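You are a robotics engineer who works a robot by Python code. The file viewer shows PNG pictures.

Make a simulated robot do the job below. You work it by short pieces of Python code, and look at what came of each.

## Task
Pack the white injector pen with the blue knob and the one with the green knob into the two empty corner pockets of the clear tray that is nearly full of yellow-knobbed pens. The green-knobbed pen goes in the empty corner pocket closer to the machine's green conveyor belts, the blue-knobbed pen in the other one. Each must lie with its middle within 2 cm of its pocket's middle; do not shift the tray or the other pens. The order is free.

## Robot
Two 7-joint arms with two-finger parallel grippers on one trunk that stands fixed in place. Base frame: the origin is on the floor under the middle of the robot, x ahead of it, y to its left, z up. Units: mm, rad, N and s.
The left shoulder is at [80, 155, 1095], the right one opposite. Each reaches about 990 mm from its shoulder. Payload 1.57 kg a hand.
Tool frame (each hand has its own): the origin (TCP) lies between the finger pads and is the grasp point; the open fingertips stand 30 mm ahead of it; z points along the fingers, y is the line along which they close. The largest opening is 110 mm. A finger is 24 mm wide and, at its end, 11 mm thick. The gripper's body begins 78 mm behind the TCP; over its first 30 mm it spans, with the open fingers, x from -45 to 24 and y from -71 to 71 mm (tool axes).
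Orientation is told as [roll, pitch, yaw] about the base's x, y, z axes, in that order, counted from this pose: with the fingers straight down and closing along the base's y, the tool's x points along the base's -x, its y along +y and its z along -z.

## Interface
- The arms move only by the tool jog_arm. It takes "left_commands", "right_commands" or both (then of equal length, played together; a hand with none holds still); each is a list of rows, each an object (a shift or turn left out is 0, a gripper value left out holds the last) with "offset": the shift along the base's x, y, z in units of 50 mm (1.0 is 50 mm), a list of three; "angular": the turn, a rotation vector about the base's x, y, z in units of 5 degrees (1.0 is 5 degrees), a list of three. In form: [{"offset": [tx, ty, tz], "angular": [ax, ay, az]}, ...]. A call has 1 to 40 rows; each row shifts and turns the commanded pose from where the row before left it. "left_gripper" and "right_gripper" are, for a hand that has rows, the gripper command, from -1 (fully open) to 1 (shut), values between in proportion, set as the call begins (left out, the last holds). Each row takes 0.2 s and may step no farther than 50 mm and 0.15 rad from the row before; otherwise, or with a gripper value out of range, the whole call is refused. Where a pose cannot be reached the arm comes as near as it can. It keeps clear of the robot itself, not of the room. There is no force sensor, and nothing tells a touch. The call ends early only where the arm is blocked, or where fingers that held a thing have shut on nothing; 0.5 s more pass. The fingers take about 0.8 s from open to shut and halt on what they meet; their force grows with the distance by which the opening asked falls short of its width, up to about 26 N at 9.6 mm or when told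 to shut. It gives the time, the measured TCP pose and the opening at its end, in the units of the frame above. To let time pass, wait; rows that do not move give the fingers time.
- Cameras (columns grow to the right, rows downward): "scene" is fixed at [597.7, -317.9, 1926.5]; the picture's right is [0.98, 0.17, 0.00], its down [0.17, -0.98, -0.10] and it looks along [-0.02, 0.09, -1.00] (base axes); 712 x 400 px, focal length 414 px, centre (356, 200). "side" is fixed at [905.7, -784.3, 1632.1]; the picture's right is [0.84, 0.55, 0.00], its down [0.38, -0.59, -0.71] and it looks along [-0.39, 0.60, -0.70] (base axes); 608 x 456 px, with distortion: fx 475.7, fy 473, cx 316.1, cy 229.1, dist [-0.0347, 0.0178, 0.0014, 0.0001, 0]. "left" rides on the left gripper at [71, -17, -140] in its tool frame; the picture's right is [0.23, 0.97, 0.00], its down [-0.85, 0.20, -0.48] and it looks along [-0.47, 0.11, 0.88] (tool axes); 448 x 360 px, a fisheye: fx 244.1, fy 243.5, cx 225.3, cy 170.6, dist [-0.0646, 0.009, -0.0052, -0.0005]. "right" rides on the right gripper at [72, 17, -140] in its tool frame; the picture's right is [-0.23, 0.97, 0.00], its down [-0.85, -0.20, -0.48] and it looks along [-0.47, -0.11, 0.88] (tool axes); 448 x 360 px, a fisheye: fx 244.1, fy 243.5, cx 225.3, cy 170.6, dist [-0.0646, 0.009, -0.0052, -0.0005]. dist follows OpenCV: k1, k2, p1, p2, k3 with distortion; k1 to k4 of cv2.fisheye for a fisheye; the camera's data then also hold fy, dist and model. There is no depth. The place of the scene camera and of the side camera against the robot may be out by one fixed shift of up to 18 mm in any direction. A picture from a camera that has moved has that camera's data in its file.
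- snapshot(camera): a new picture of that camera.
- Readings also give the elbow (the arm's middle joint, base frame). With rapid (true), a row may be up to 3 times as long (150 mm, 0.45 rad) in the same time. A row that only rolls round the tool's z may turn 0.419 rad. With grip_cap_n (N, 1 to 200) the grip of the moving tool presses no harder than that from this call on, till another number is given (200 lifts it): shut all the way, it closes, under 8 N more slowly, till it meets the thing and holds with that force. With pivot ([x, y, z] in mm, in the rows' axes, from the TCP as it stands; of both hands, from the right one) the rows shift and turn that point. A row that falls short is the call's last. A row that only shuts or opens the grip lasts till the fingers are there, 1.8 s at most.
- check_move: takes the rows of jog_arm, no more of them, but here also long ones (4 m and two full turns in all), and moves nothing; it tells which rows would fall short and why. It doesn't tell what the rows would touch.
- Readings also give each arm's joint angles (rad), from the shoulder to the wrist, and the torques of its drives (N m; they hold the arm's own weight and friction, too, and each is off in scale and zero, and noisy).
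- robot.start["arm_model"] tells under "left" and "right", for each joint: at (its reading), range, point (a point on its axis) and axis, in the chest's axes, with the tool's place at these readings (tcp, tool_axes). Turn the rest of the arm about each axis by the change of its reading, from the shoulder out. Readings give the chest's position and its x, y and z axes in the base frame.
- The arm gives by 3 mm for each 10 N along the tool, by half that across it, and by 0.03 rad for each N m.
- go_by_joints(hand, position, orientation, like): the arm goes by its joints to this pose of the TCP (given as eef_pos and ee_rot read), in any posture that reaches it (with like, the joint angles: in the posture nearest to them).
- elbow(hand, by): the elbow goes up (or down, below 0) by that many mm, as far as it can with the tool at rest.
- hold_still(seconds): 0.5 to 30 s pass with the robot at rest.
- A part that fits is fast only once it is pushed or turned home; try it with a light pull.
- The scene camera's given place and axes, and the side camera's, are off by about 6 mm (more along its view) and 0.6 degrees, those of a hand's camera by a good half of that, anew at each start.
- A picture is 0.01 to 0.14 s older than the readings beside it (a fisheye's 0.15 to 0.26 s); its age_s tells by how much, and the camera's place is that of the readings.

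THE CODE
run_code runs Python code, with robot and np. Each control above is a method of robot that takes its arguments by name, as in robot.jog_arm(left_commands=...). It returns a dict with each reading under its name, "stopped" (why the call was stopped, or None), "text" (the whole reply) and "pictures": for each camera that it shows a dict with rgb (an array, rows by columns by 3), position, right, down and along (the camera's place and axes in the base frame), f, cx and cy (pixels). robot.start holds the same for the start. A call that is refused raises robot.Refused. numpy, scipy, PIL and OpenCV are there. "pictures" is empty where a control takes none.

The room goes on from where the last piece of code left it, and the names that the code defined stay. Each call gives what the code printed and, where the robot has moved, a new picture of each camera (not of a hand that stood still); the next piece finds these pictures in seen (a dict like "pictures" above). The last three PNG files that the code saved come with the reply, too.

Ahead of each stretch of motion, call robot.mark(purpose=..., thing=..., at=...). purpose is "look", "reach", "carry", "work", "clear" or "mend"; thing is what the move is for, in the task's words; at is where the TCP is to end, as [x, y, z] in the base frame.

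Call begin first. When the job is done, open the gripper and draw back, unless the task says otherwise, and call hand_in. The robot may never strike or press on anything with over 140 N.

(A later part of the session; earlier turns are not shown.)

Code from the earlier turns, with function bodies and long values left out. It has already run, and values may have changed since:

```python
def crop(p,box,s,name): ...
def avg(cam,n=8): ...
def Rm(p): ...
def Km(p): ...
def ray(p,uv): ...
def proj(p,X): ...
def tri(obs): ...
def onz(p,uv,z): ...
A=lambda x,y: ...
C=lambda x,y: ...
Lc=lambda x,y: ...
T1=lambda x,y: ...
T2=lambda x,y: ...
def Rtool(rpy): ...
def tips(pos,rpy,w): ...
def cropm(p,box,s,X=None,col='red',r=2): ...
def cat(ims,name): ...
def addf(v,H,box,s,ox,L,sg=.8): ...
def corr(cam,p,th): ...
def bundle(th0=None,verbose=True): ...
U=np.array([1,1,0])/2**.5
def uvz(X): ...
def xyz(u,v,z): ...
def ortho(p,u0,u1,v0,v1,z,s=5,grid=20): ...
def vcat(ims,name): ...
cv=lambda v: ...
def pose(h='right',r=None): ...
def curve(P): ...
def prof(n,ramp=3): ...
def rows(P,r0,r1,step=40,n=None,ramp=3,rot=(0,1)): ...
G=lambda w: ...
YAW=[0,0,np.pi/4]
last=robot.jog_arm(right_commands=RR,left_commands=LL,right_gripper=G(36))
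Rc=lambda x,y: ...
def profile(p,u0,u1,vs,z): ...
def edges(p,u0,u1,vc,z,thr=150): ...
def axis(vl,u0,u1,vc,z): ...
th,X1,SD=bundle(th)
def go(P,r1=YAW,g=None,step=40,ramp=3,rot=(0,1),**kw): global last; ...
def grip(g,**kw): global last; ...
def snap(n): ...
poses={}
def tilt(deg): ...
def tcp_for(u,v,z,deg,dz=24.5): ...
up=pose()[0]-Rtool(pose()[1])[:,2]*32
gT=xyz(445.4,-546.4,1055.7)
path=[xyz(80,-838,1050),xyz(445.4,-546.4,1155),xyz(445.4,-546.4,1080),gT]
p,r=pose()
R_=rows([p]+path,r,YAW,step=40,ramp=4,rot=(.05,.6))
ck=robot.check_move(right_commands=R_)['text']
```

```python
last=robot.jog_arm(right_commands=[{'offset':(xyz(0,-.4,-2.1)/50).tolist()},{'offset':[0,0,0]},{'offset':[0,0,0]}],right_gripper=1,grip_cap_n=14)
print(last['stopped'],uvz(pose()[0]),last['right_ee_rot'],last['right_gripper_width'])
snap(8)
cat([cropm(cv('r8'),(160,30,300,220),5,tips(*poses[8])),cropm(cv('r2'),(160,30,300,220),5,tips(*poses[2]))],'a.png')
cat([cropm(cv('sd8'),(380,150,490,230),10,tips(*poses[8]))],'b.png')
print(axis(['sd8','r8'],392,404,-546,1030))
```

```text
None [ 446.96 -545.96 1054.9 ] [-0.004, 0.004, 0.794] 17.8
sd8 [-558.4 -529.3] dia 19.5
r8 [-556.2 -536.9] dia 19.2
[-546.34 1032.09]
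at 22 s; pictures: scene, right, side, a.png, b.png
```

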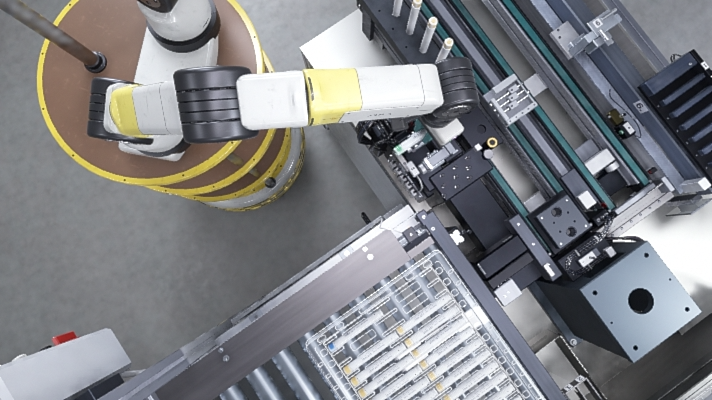

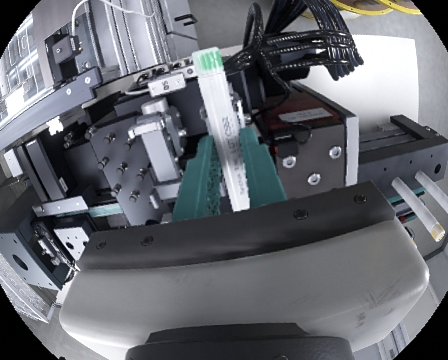

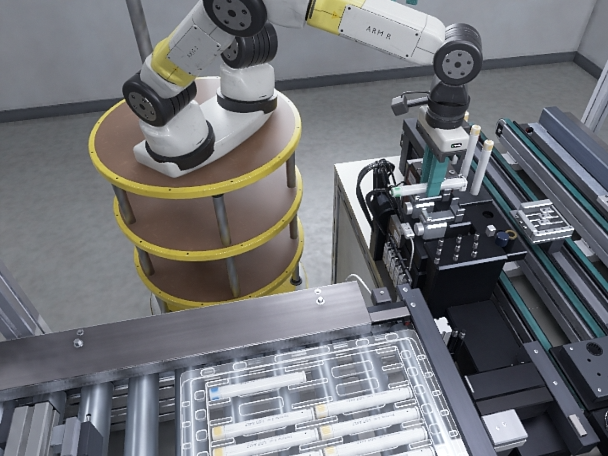

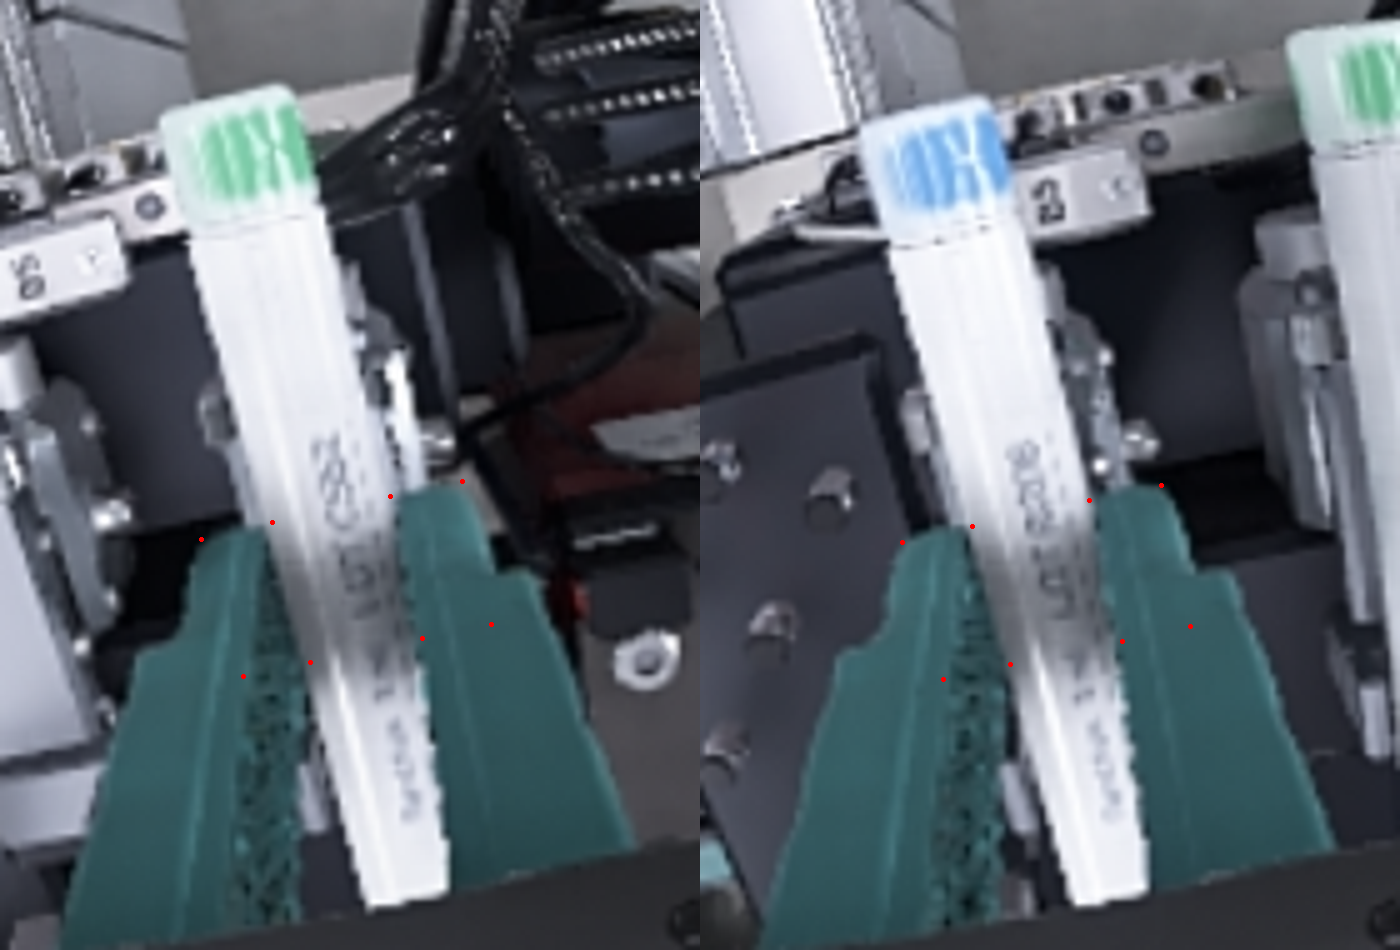

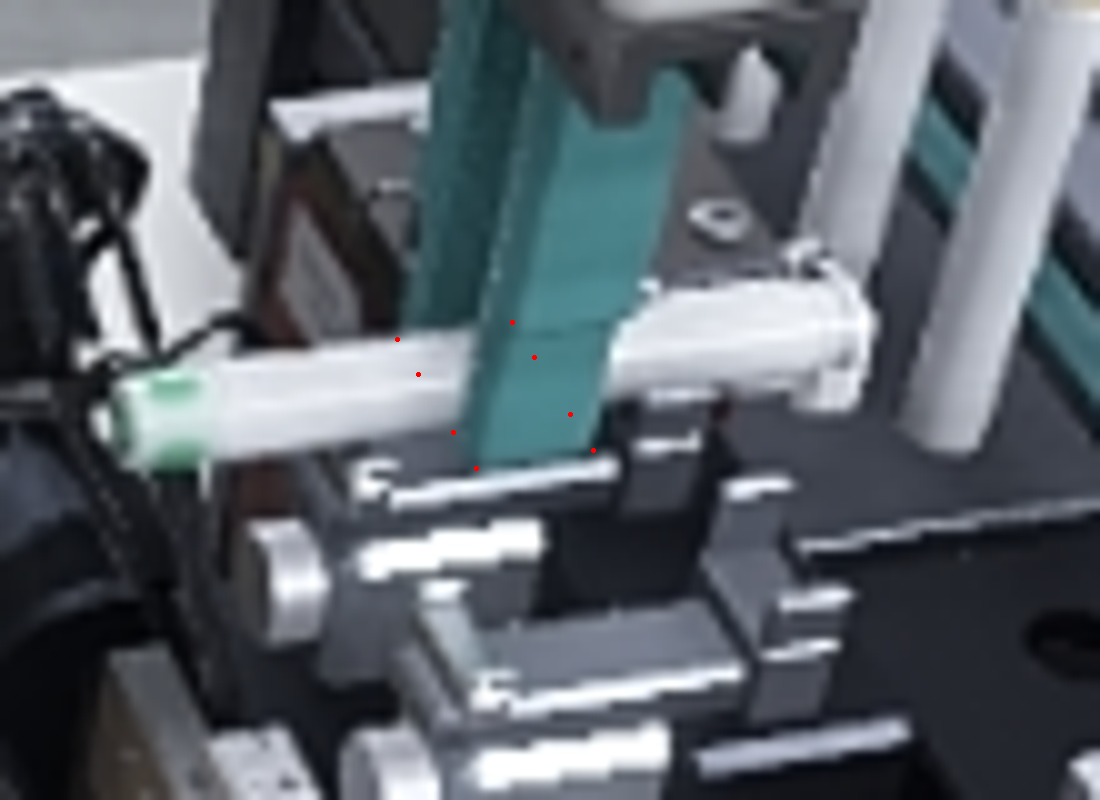

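```python
path=[xyz(447,-546,1125),xyz(330,-690,1105),xyz(224.5,-822,1025),tcp_for(224.5,-827.3,958,3)]
p,r=pose();c,s=curve([p]+path);print(uvz(c[::50]))
ck=robot.check_move(right_commands=rows([p]+path,r,tilt(3),step=34,ramp=4,rot=(.2,.9))+[{'offset':[0,0,-.55]}])['text'];print(ck)
if ck.startswith('every row'):
    robot.mark(purpose='carry',thing='white injector pen with the green knob',at=tcp_for(224.5,-827.3,932,3).tolist())
    go(path,tilt(3),step=34,ramp=4,rot=(.2,.9))
    snap(9);print('pen',uvz(pose()[0]+Rtool(pose()[1])[:,2]*24.5))
    vcat([ortho(cv('r9'),100,350,-900,-770,925.5,5),ortho(cv('sd9'),100,350,-900,-770,925.5,5)],'a.png')
    zz=uvz(pose()[0]+Rtool(pose()[1])[:,2]*24.)[2]
    vcat([ortho(cv('r9'),100,350,-880,-770,zz,5),ortho(cv('sd9'),100,350,-880,-770,zz,5)],'b.png')
```

```text
[[ 446.96 -545.96 1054.9 ]
 [ 443.31 -550.49 1084.99]
 [ 432.32 -564.05 1105.03]
 [ 413.98 -586.63 1115.02]
 [ 388.3  -618.24 1114.97]
 [ 359.37 -653.92 1108.05]
 [ 331.16 -688.85 1097.37]
 [ 303.67 -723.02 1082.93]
 [ 276.9  -756.44 1064.73]
 [ 253.88 -785.67 1044.54]
 [ 237.47 -807.45 1024.02]
 [ 227.68 -821.77 1003.19]]
every row is in reach
17 rows None [ 223.02 -829.15  981.3 ] [0.053, 0.001, 0.778] 17.8 [-3.64, -26.6, 1.39, -7.48, -0.03, 0.22, -0.09]
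pen [ 223.01 -827.86  956.83]
at 27 s; pictures: scene, right, side, a.png, b.png
```

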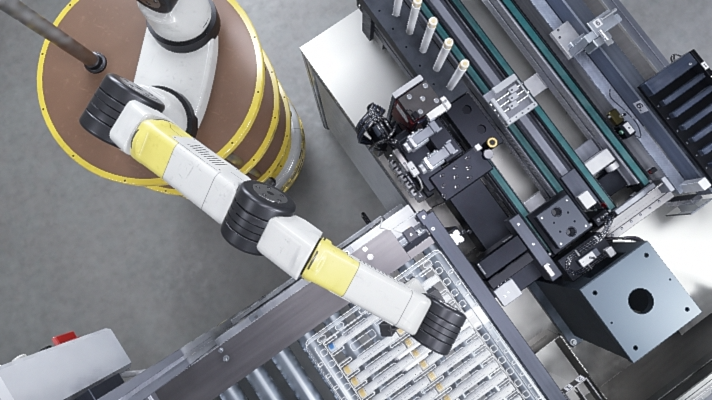

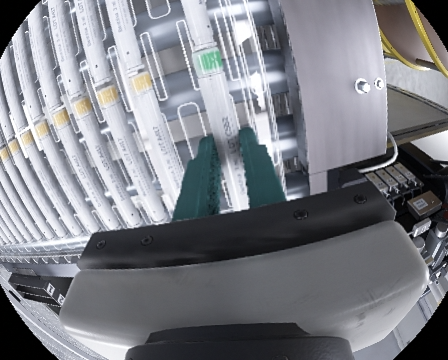

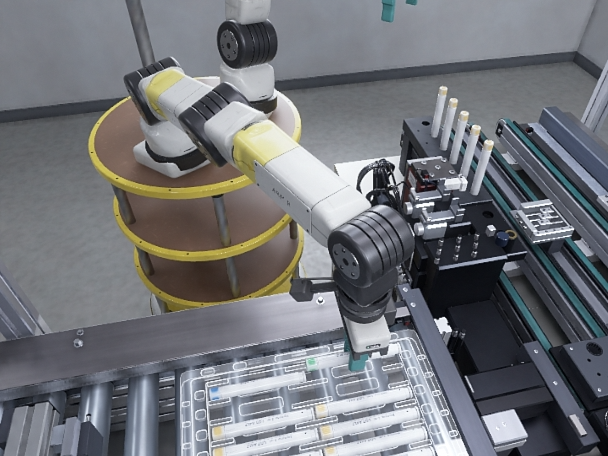

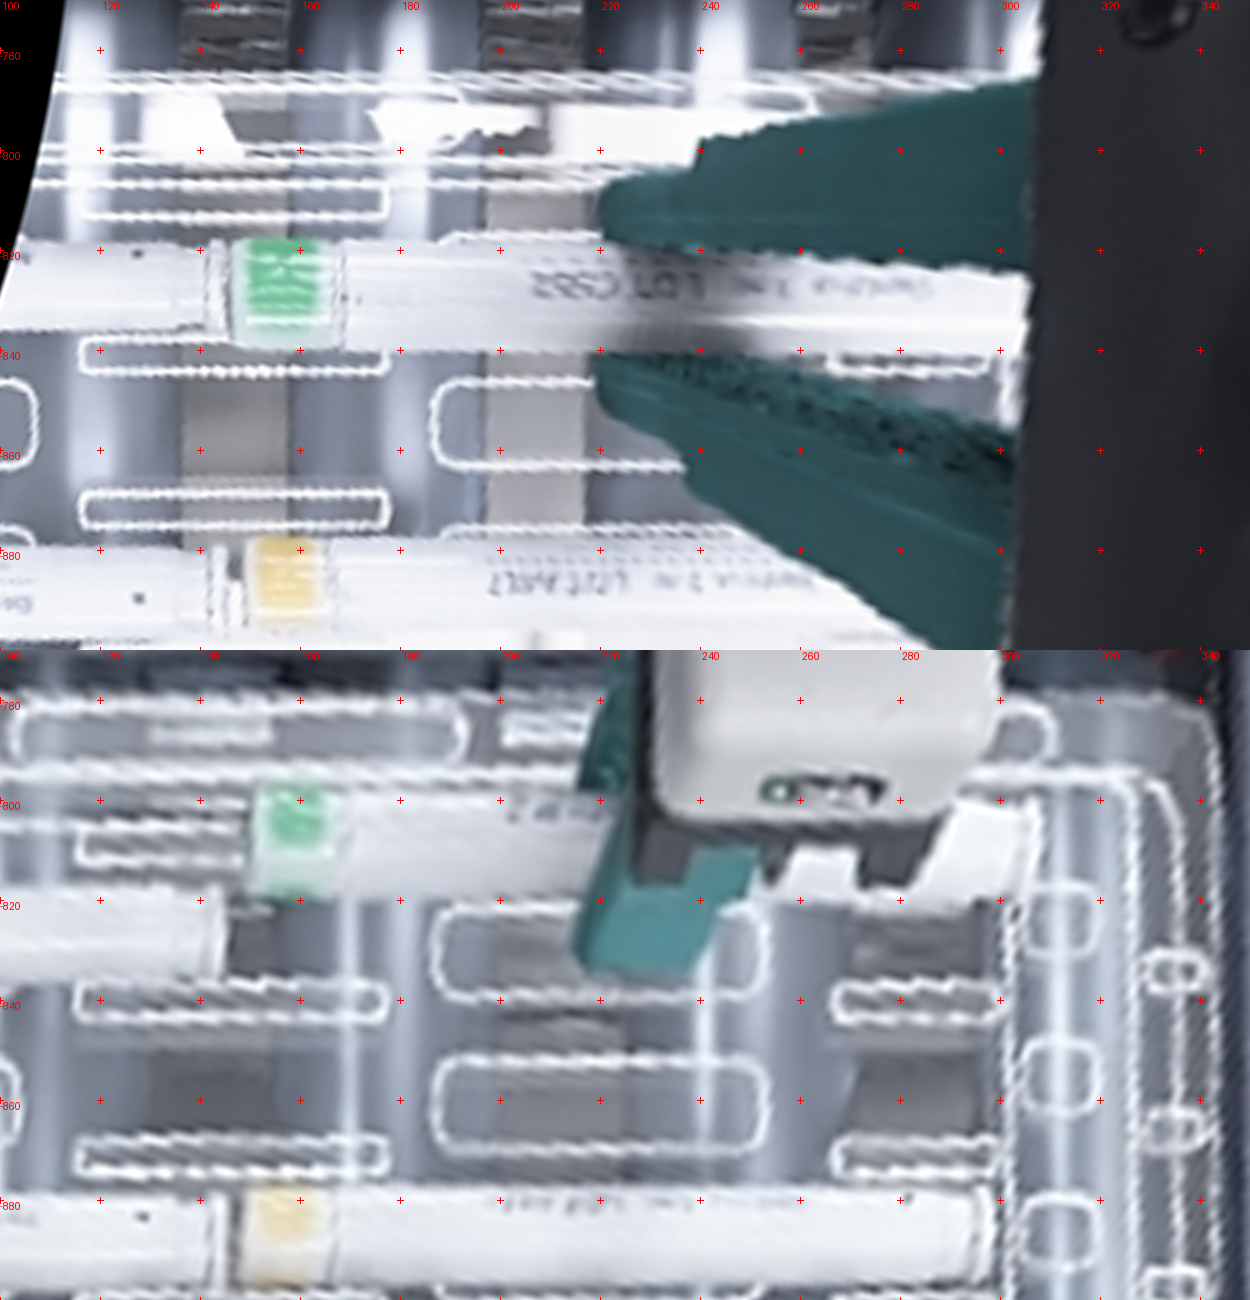

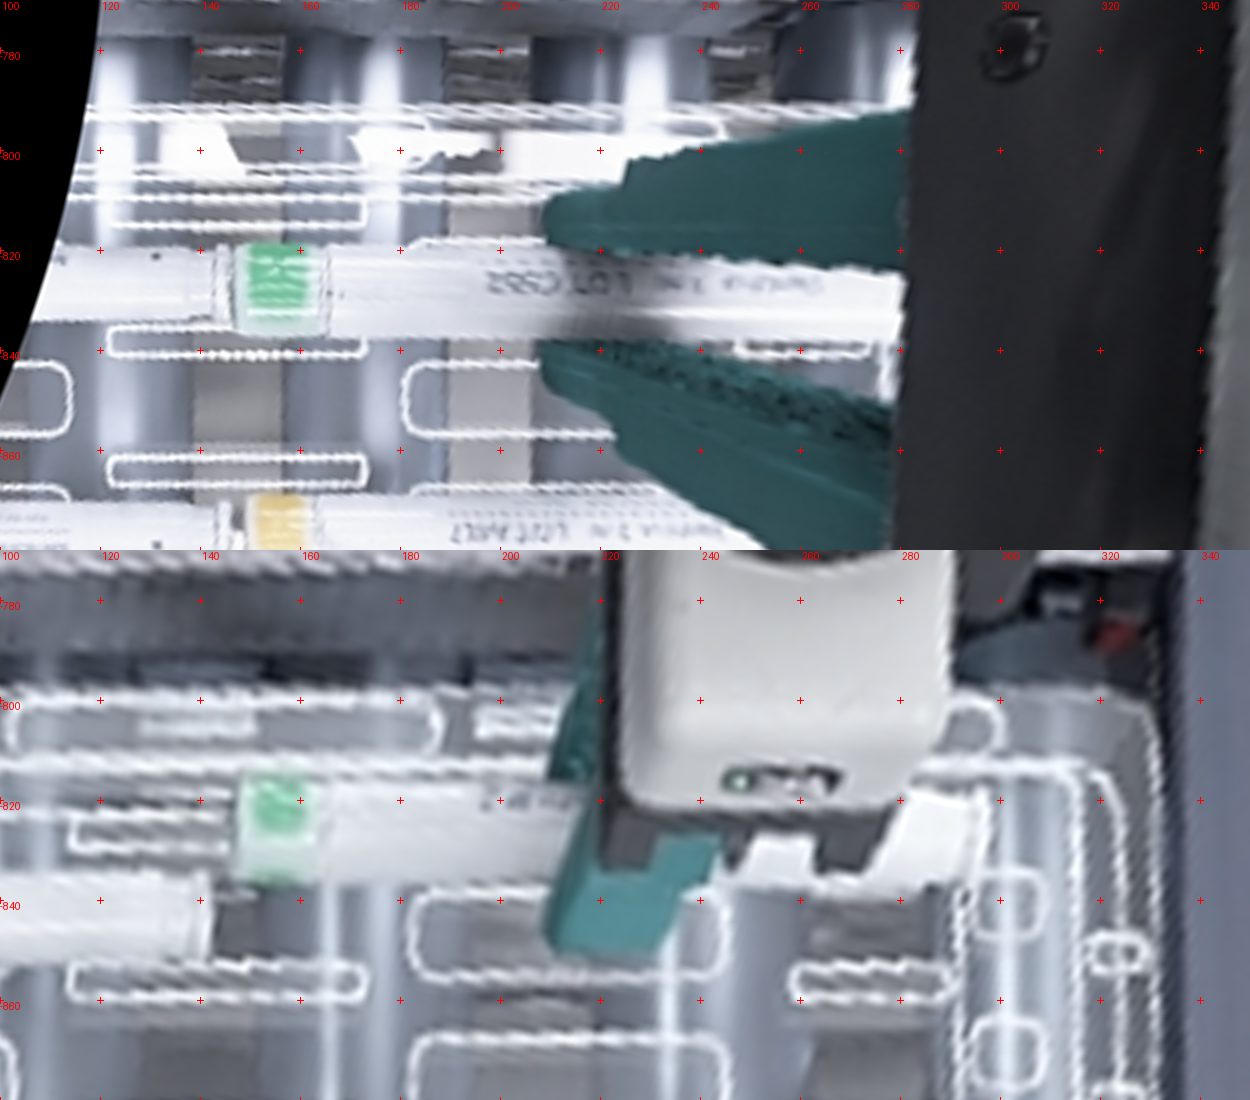

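```python
go([xyz(224.5,-829.5,968),xyz(224.5,-829.5,957.5)],tilt(3),step=10,ramp=2)
snap(10);print('pen',uvz(pose()[0]+Rtool(pose()[1])[:,2]*24.5))
vcat([ortho(cv('r10'),100,350,-900,-770,927,5),ortho(cv('sd10'),100,350,-900,-770,925.5,5)],'a.png')
```

```text
4 rows None [ 224.51 -828.38  956.5 ] [0.053, -0.005, 0.787] 17.8 [-3.85, -27.03, 1.79, -7.14, 0.02, 0.05, -0.04]
pen [ 224.63 -827.08  932.03]
at 28 s; pictures: scene, right, side, a.png
```

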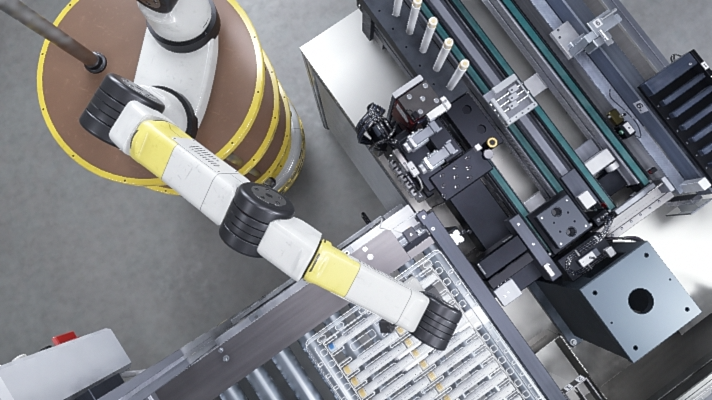

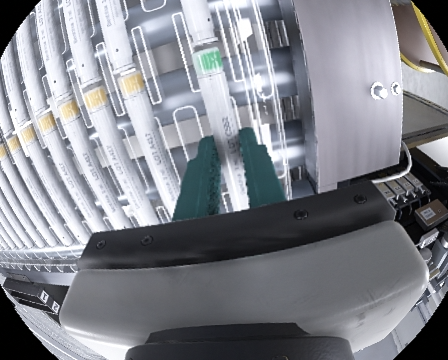

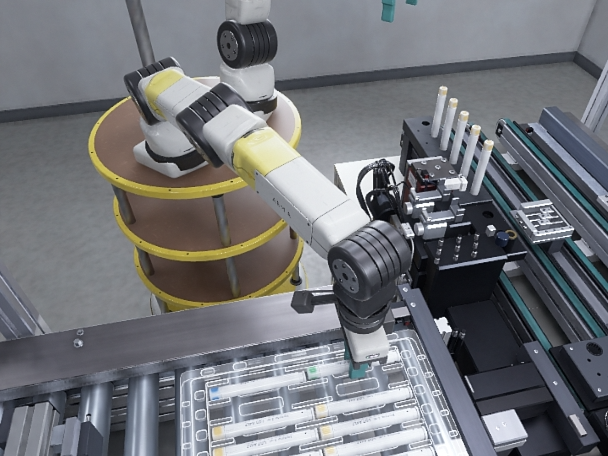

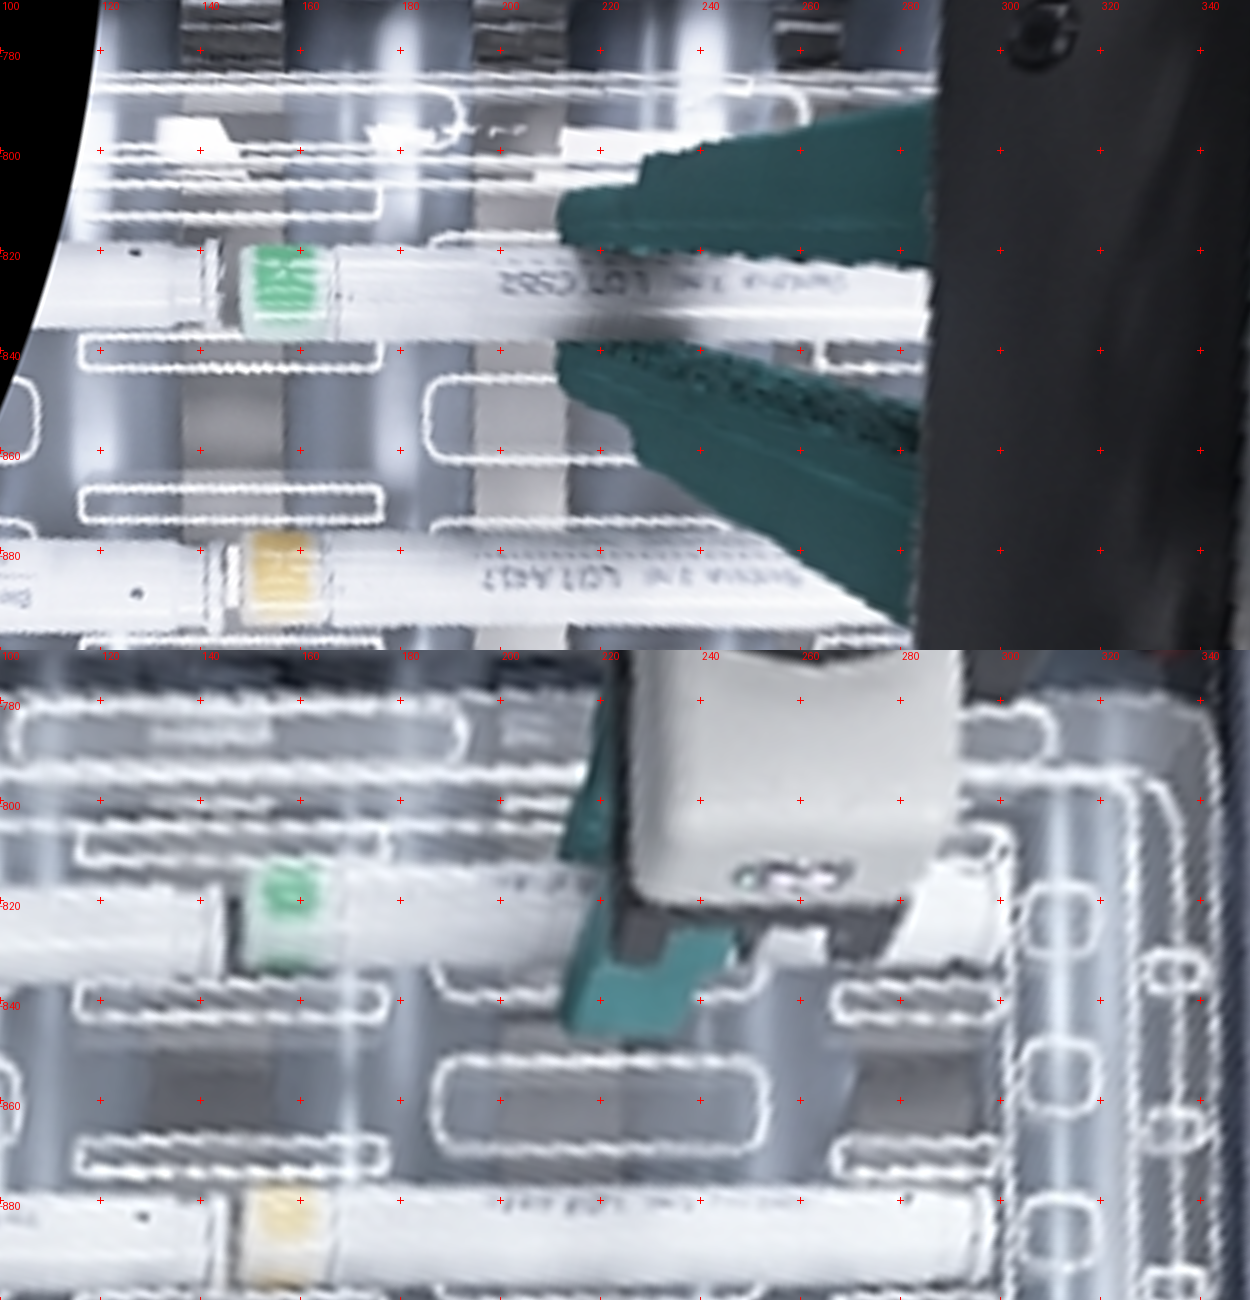

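```python
endP=xyz(190,-740,1090)
robot.mark(purpose='clear',thing='white injector pen with the green knob',at=endP.tolist())
grip(G(21.5))
snap(11)
vcat([ortho(cv('r11'),100,350,-900,-770,926,5),ortho(cv('sd11'),100,350,-900,-770,925.5,5)],'a.png')
```

```text
grip None [ 225.07 -828.38  956.5 ] [0.057, -0.002, 0.788] 21.1 [-3.55, -26.89, 1.51, -7.57, -0.11, 0.02, -0.07]
at 29 s; pictures: scene, right, side, a.png
```

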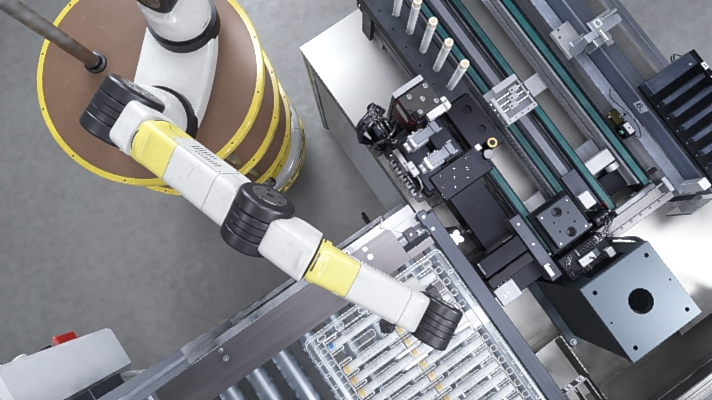

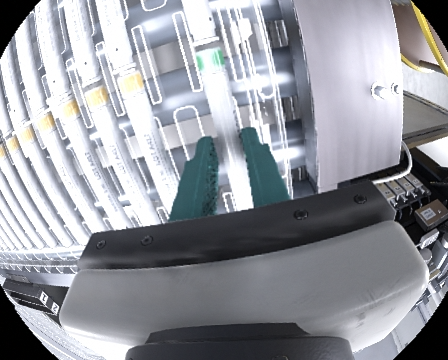

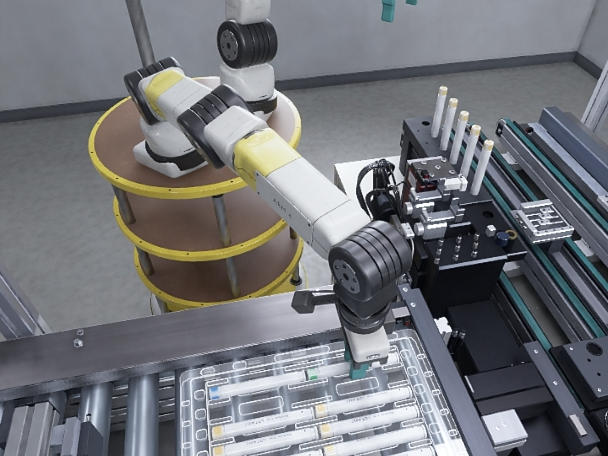

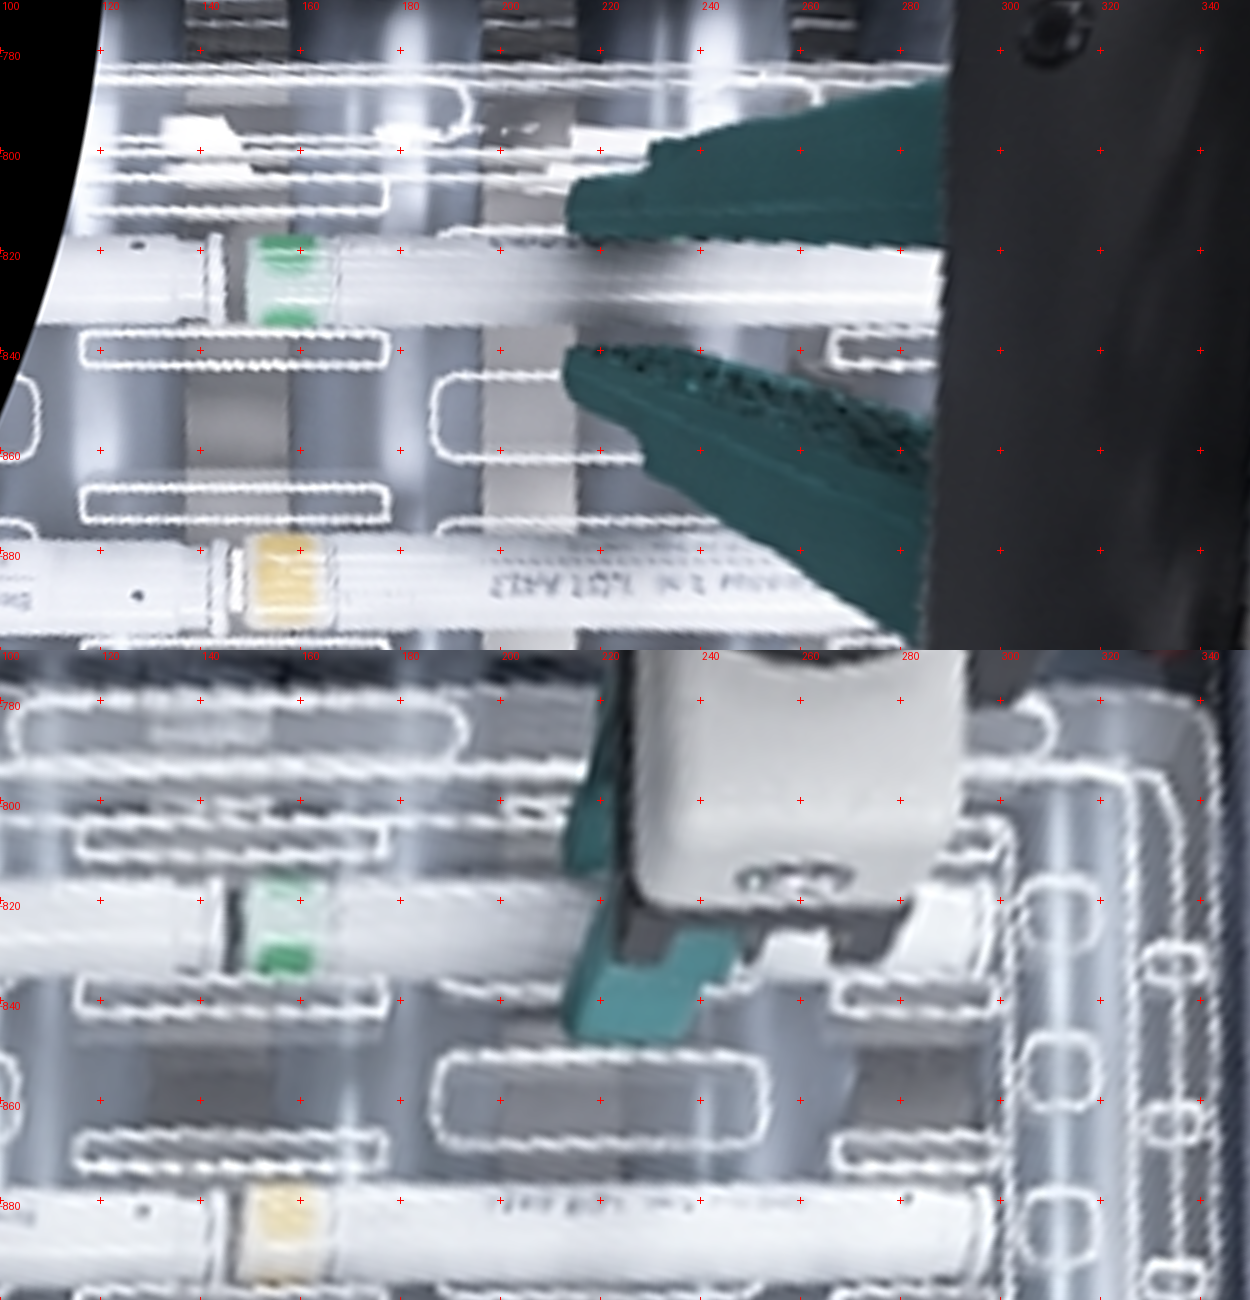

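```python
go([pose()[0]+xyz(0,-4.5,34)],tilt(3),step=16,ramp=2)
go([pose()[0]+[0,0,45],xyz(170,-690,1100)],YAW,g=-1,step=36,ramp=2.5)
snap(12)
vcat([ortho(cv(v),-50,350,-960,-770,924,3.5) for v in('sc','sc12')],'a.png')
vcat([ortho(cv(v),-50,350,-940,-770,924,3.5) for v in('sd','sd12')],'b.png')
for nm,box in {'left':(-35,110,-872,-838),'right':(180,330,-872,-838)}.items():
  for a,b in(('sc','sc12'),('sd','sd12')):
    vs=np.arange(box[2],box[3],.1);g0=profile(cv(a),box[0],box[1],vs,925)
    sh=np.arange(-6,6,.1);cc=[np.corrcoef(g0,profile(cv(b),box[0],box[1],vs+s,925))[0,1] for s in sh]
    print(nm,a,'tray shift',round(sh[int(np.argmax(cc))],1))
```

```text
4 rows None [ 225.28 -834.81  991.3 ] [0.048, 0.001, 0.789] 20.9 [-4.21, -26.81, 0.53, -6.88, -0.11, 0.05, -0.01]
8 rows None [ 167.02 -688.44 1100.4 ] [0.002, -0.002, 0.787] 110.0 [-2.52, -18.36, 2.51, -7.69, -0.05, 0.16, -0.11]
left sc tray shift 2.6
left sd tray shift 2.5
right sc tray shift 2.3
right sd tray shift 2.4
at 33 s; pictures: scene, right, side, a.png, b.png
```

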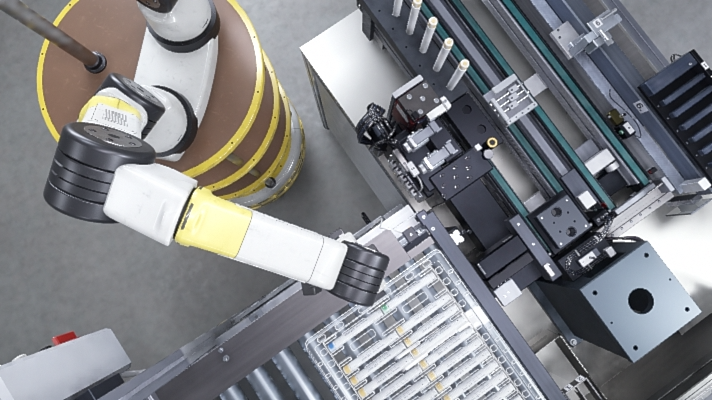

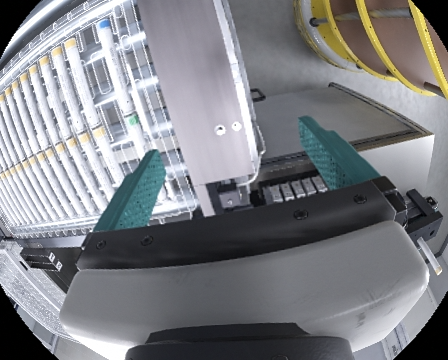

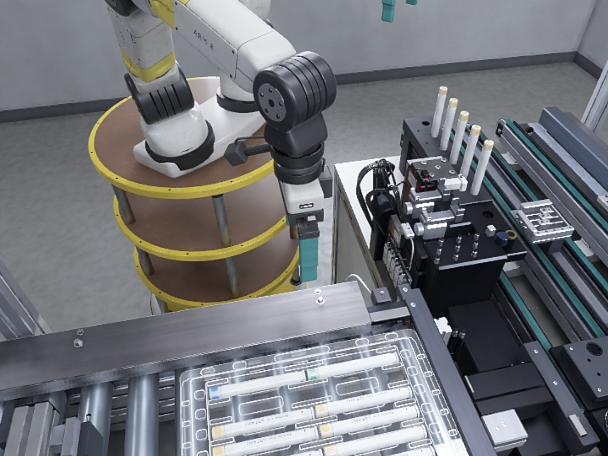

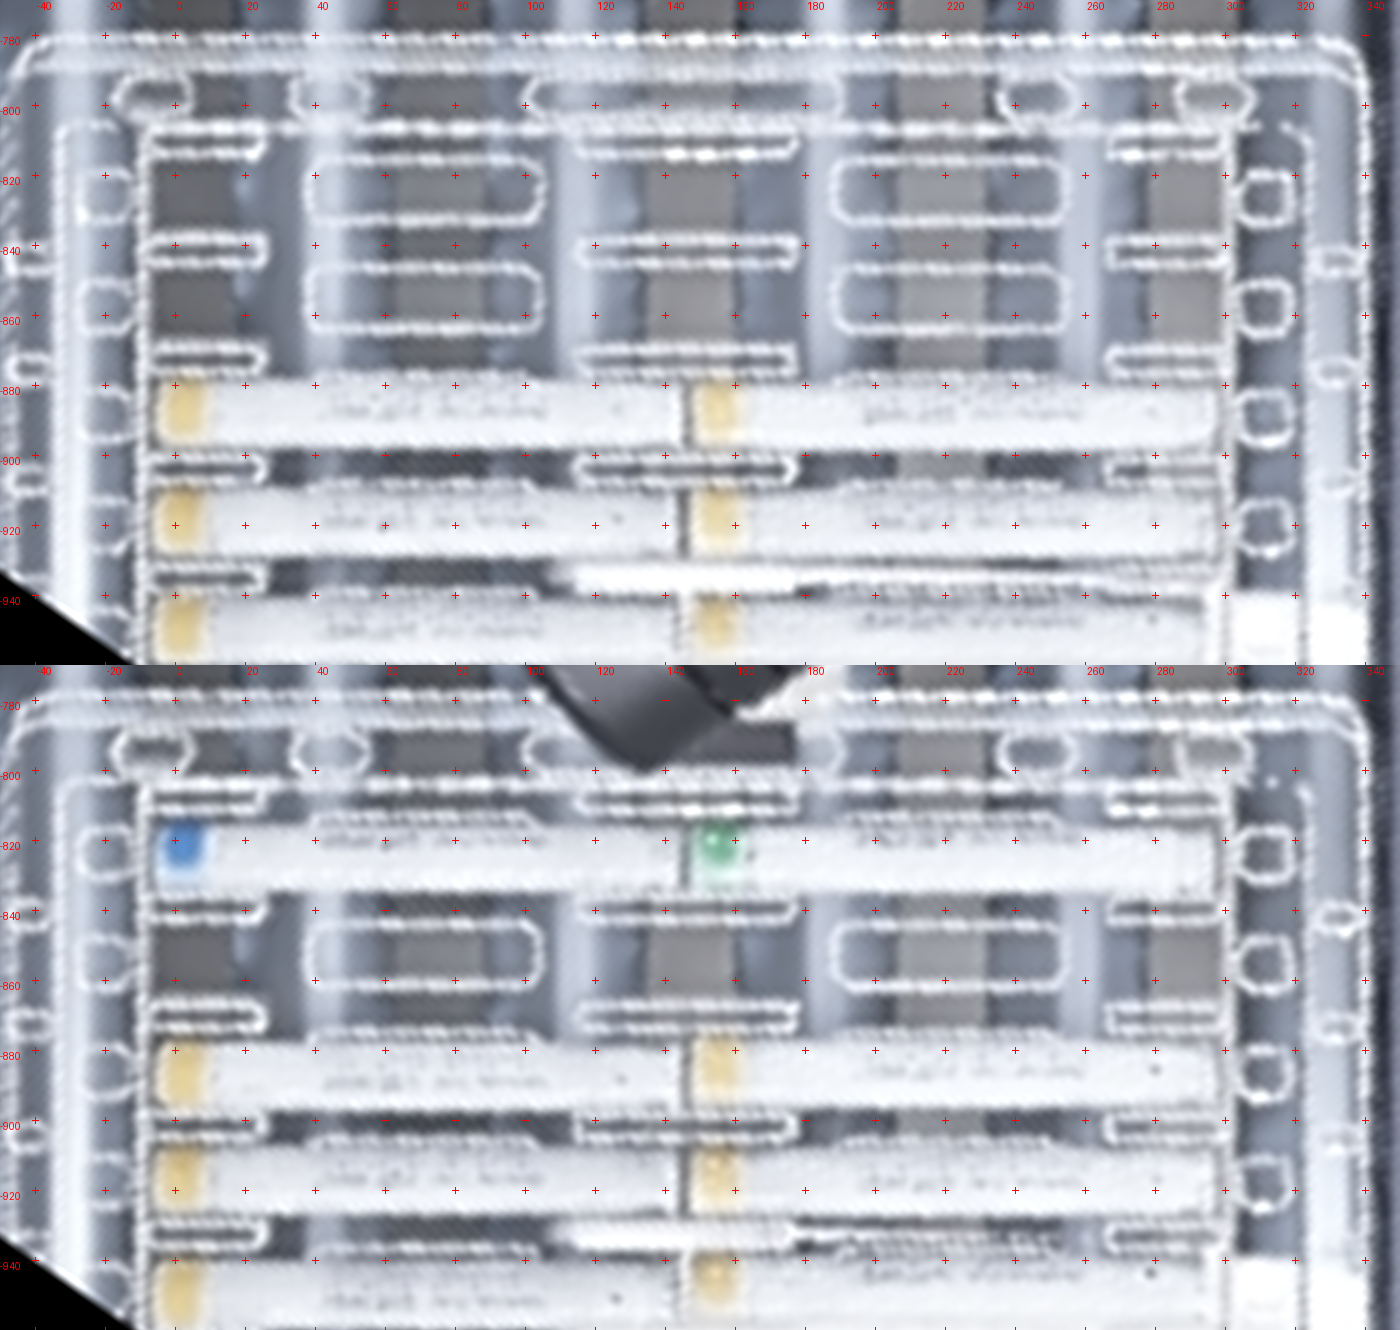

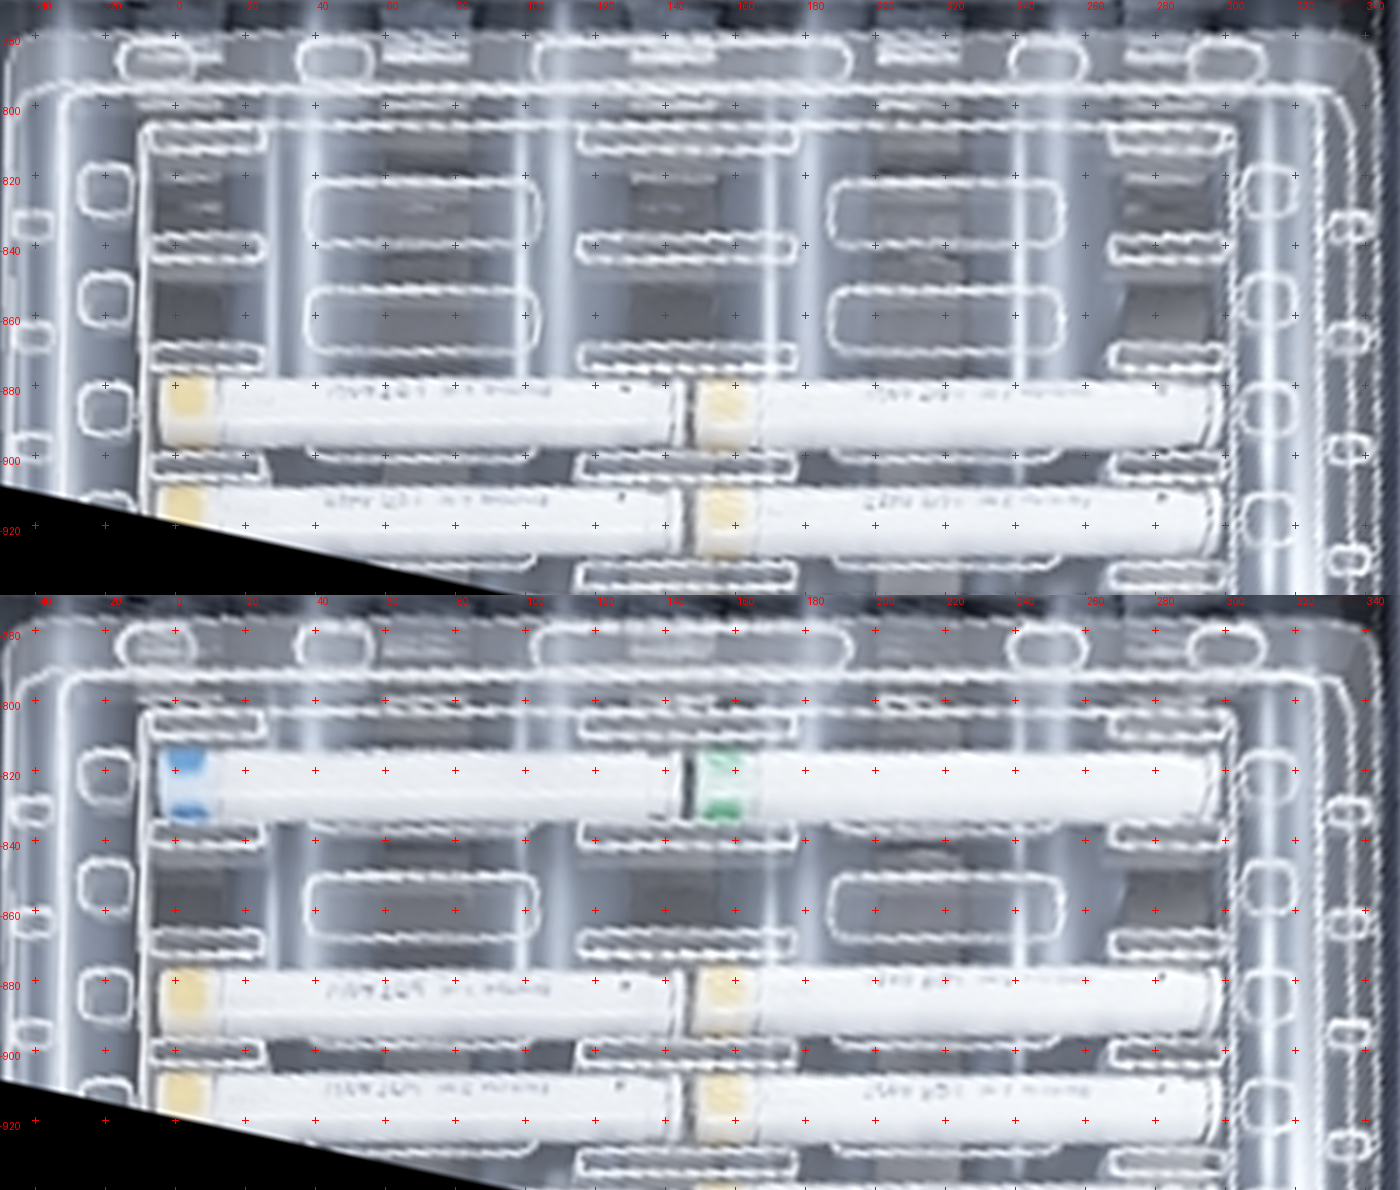

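Request:
hand_in()

```text
Handed in.
```

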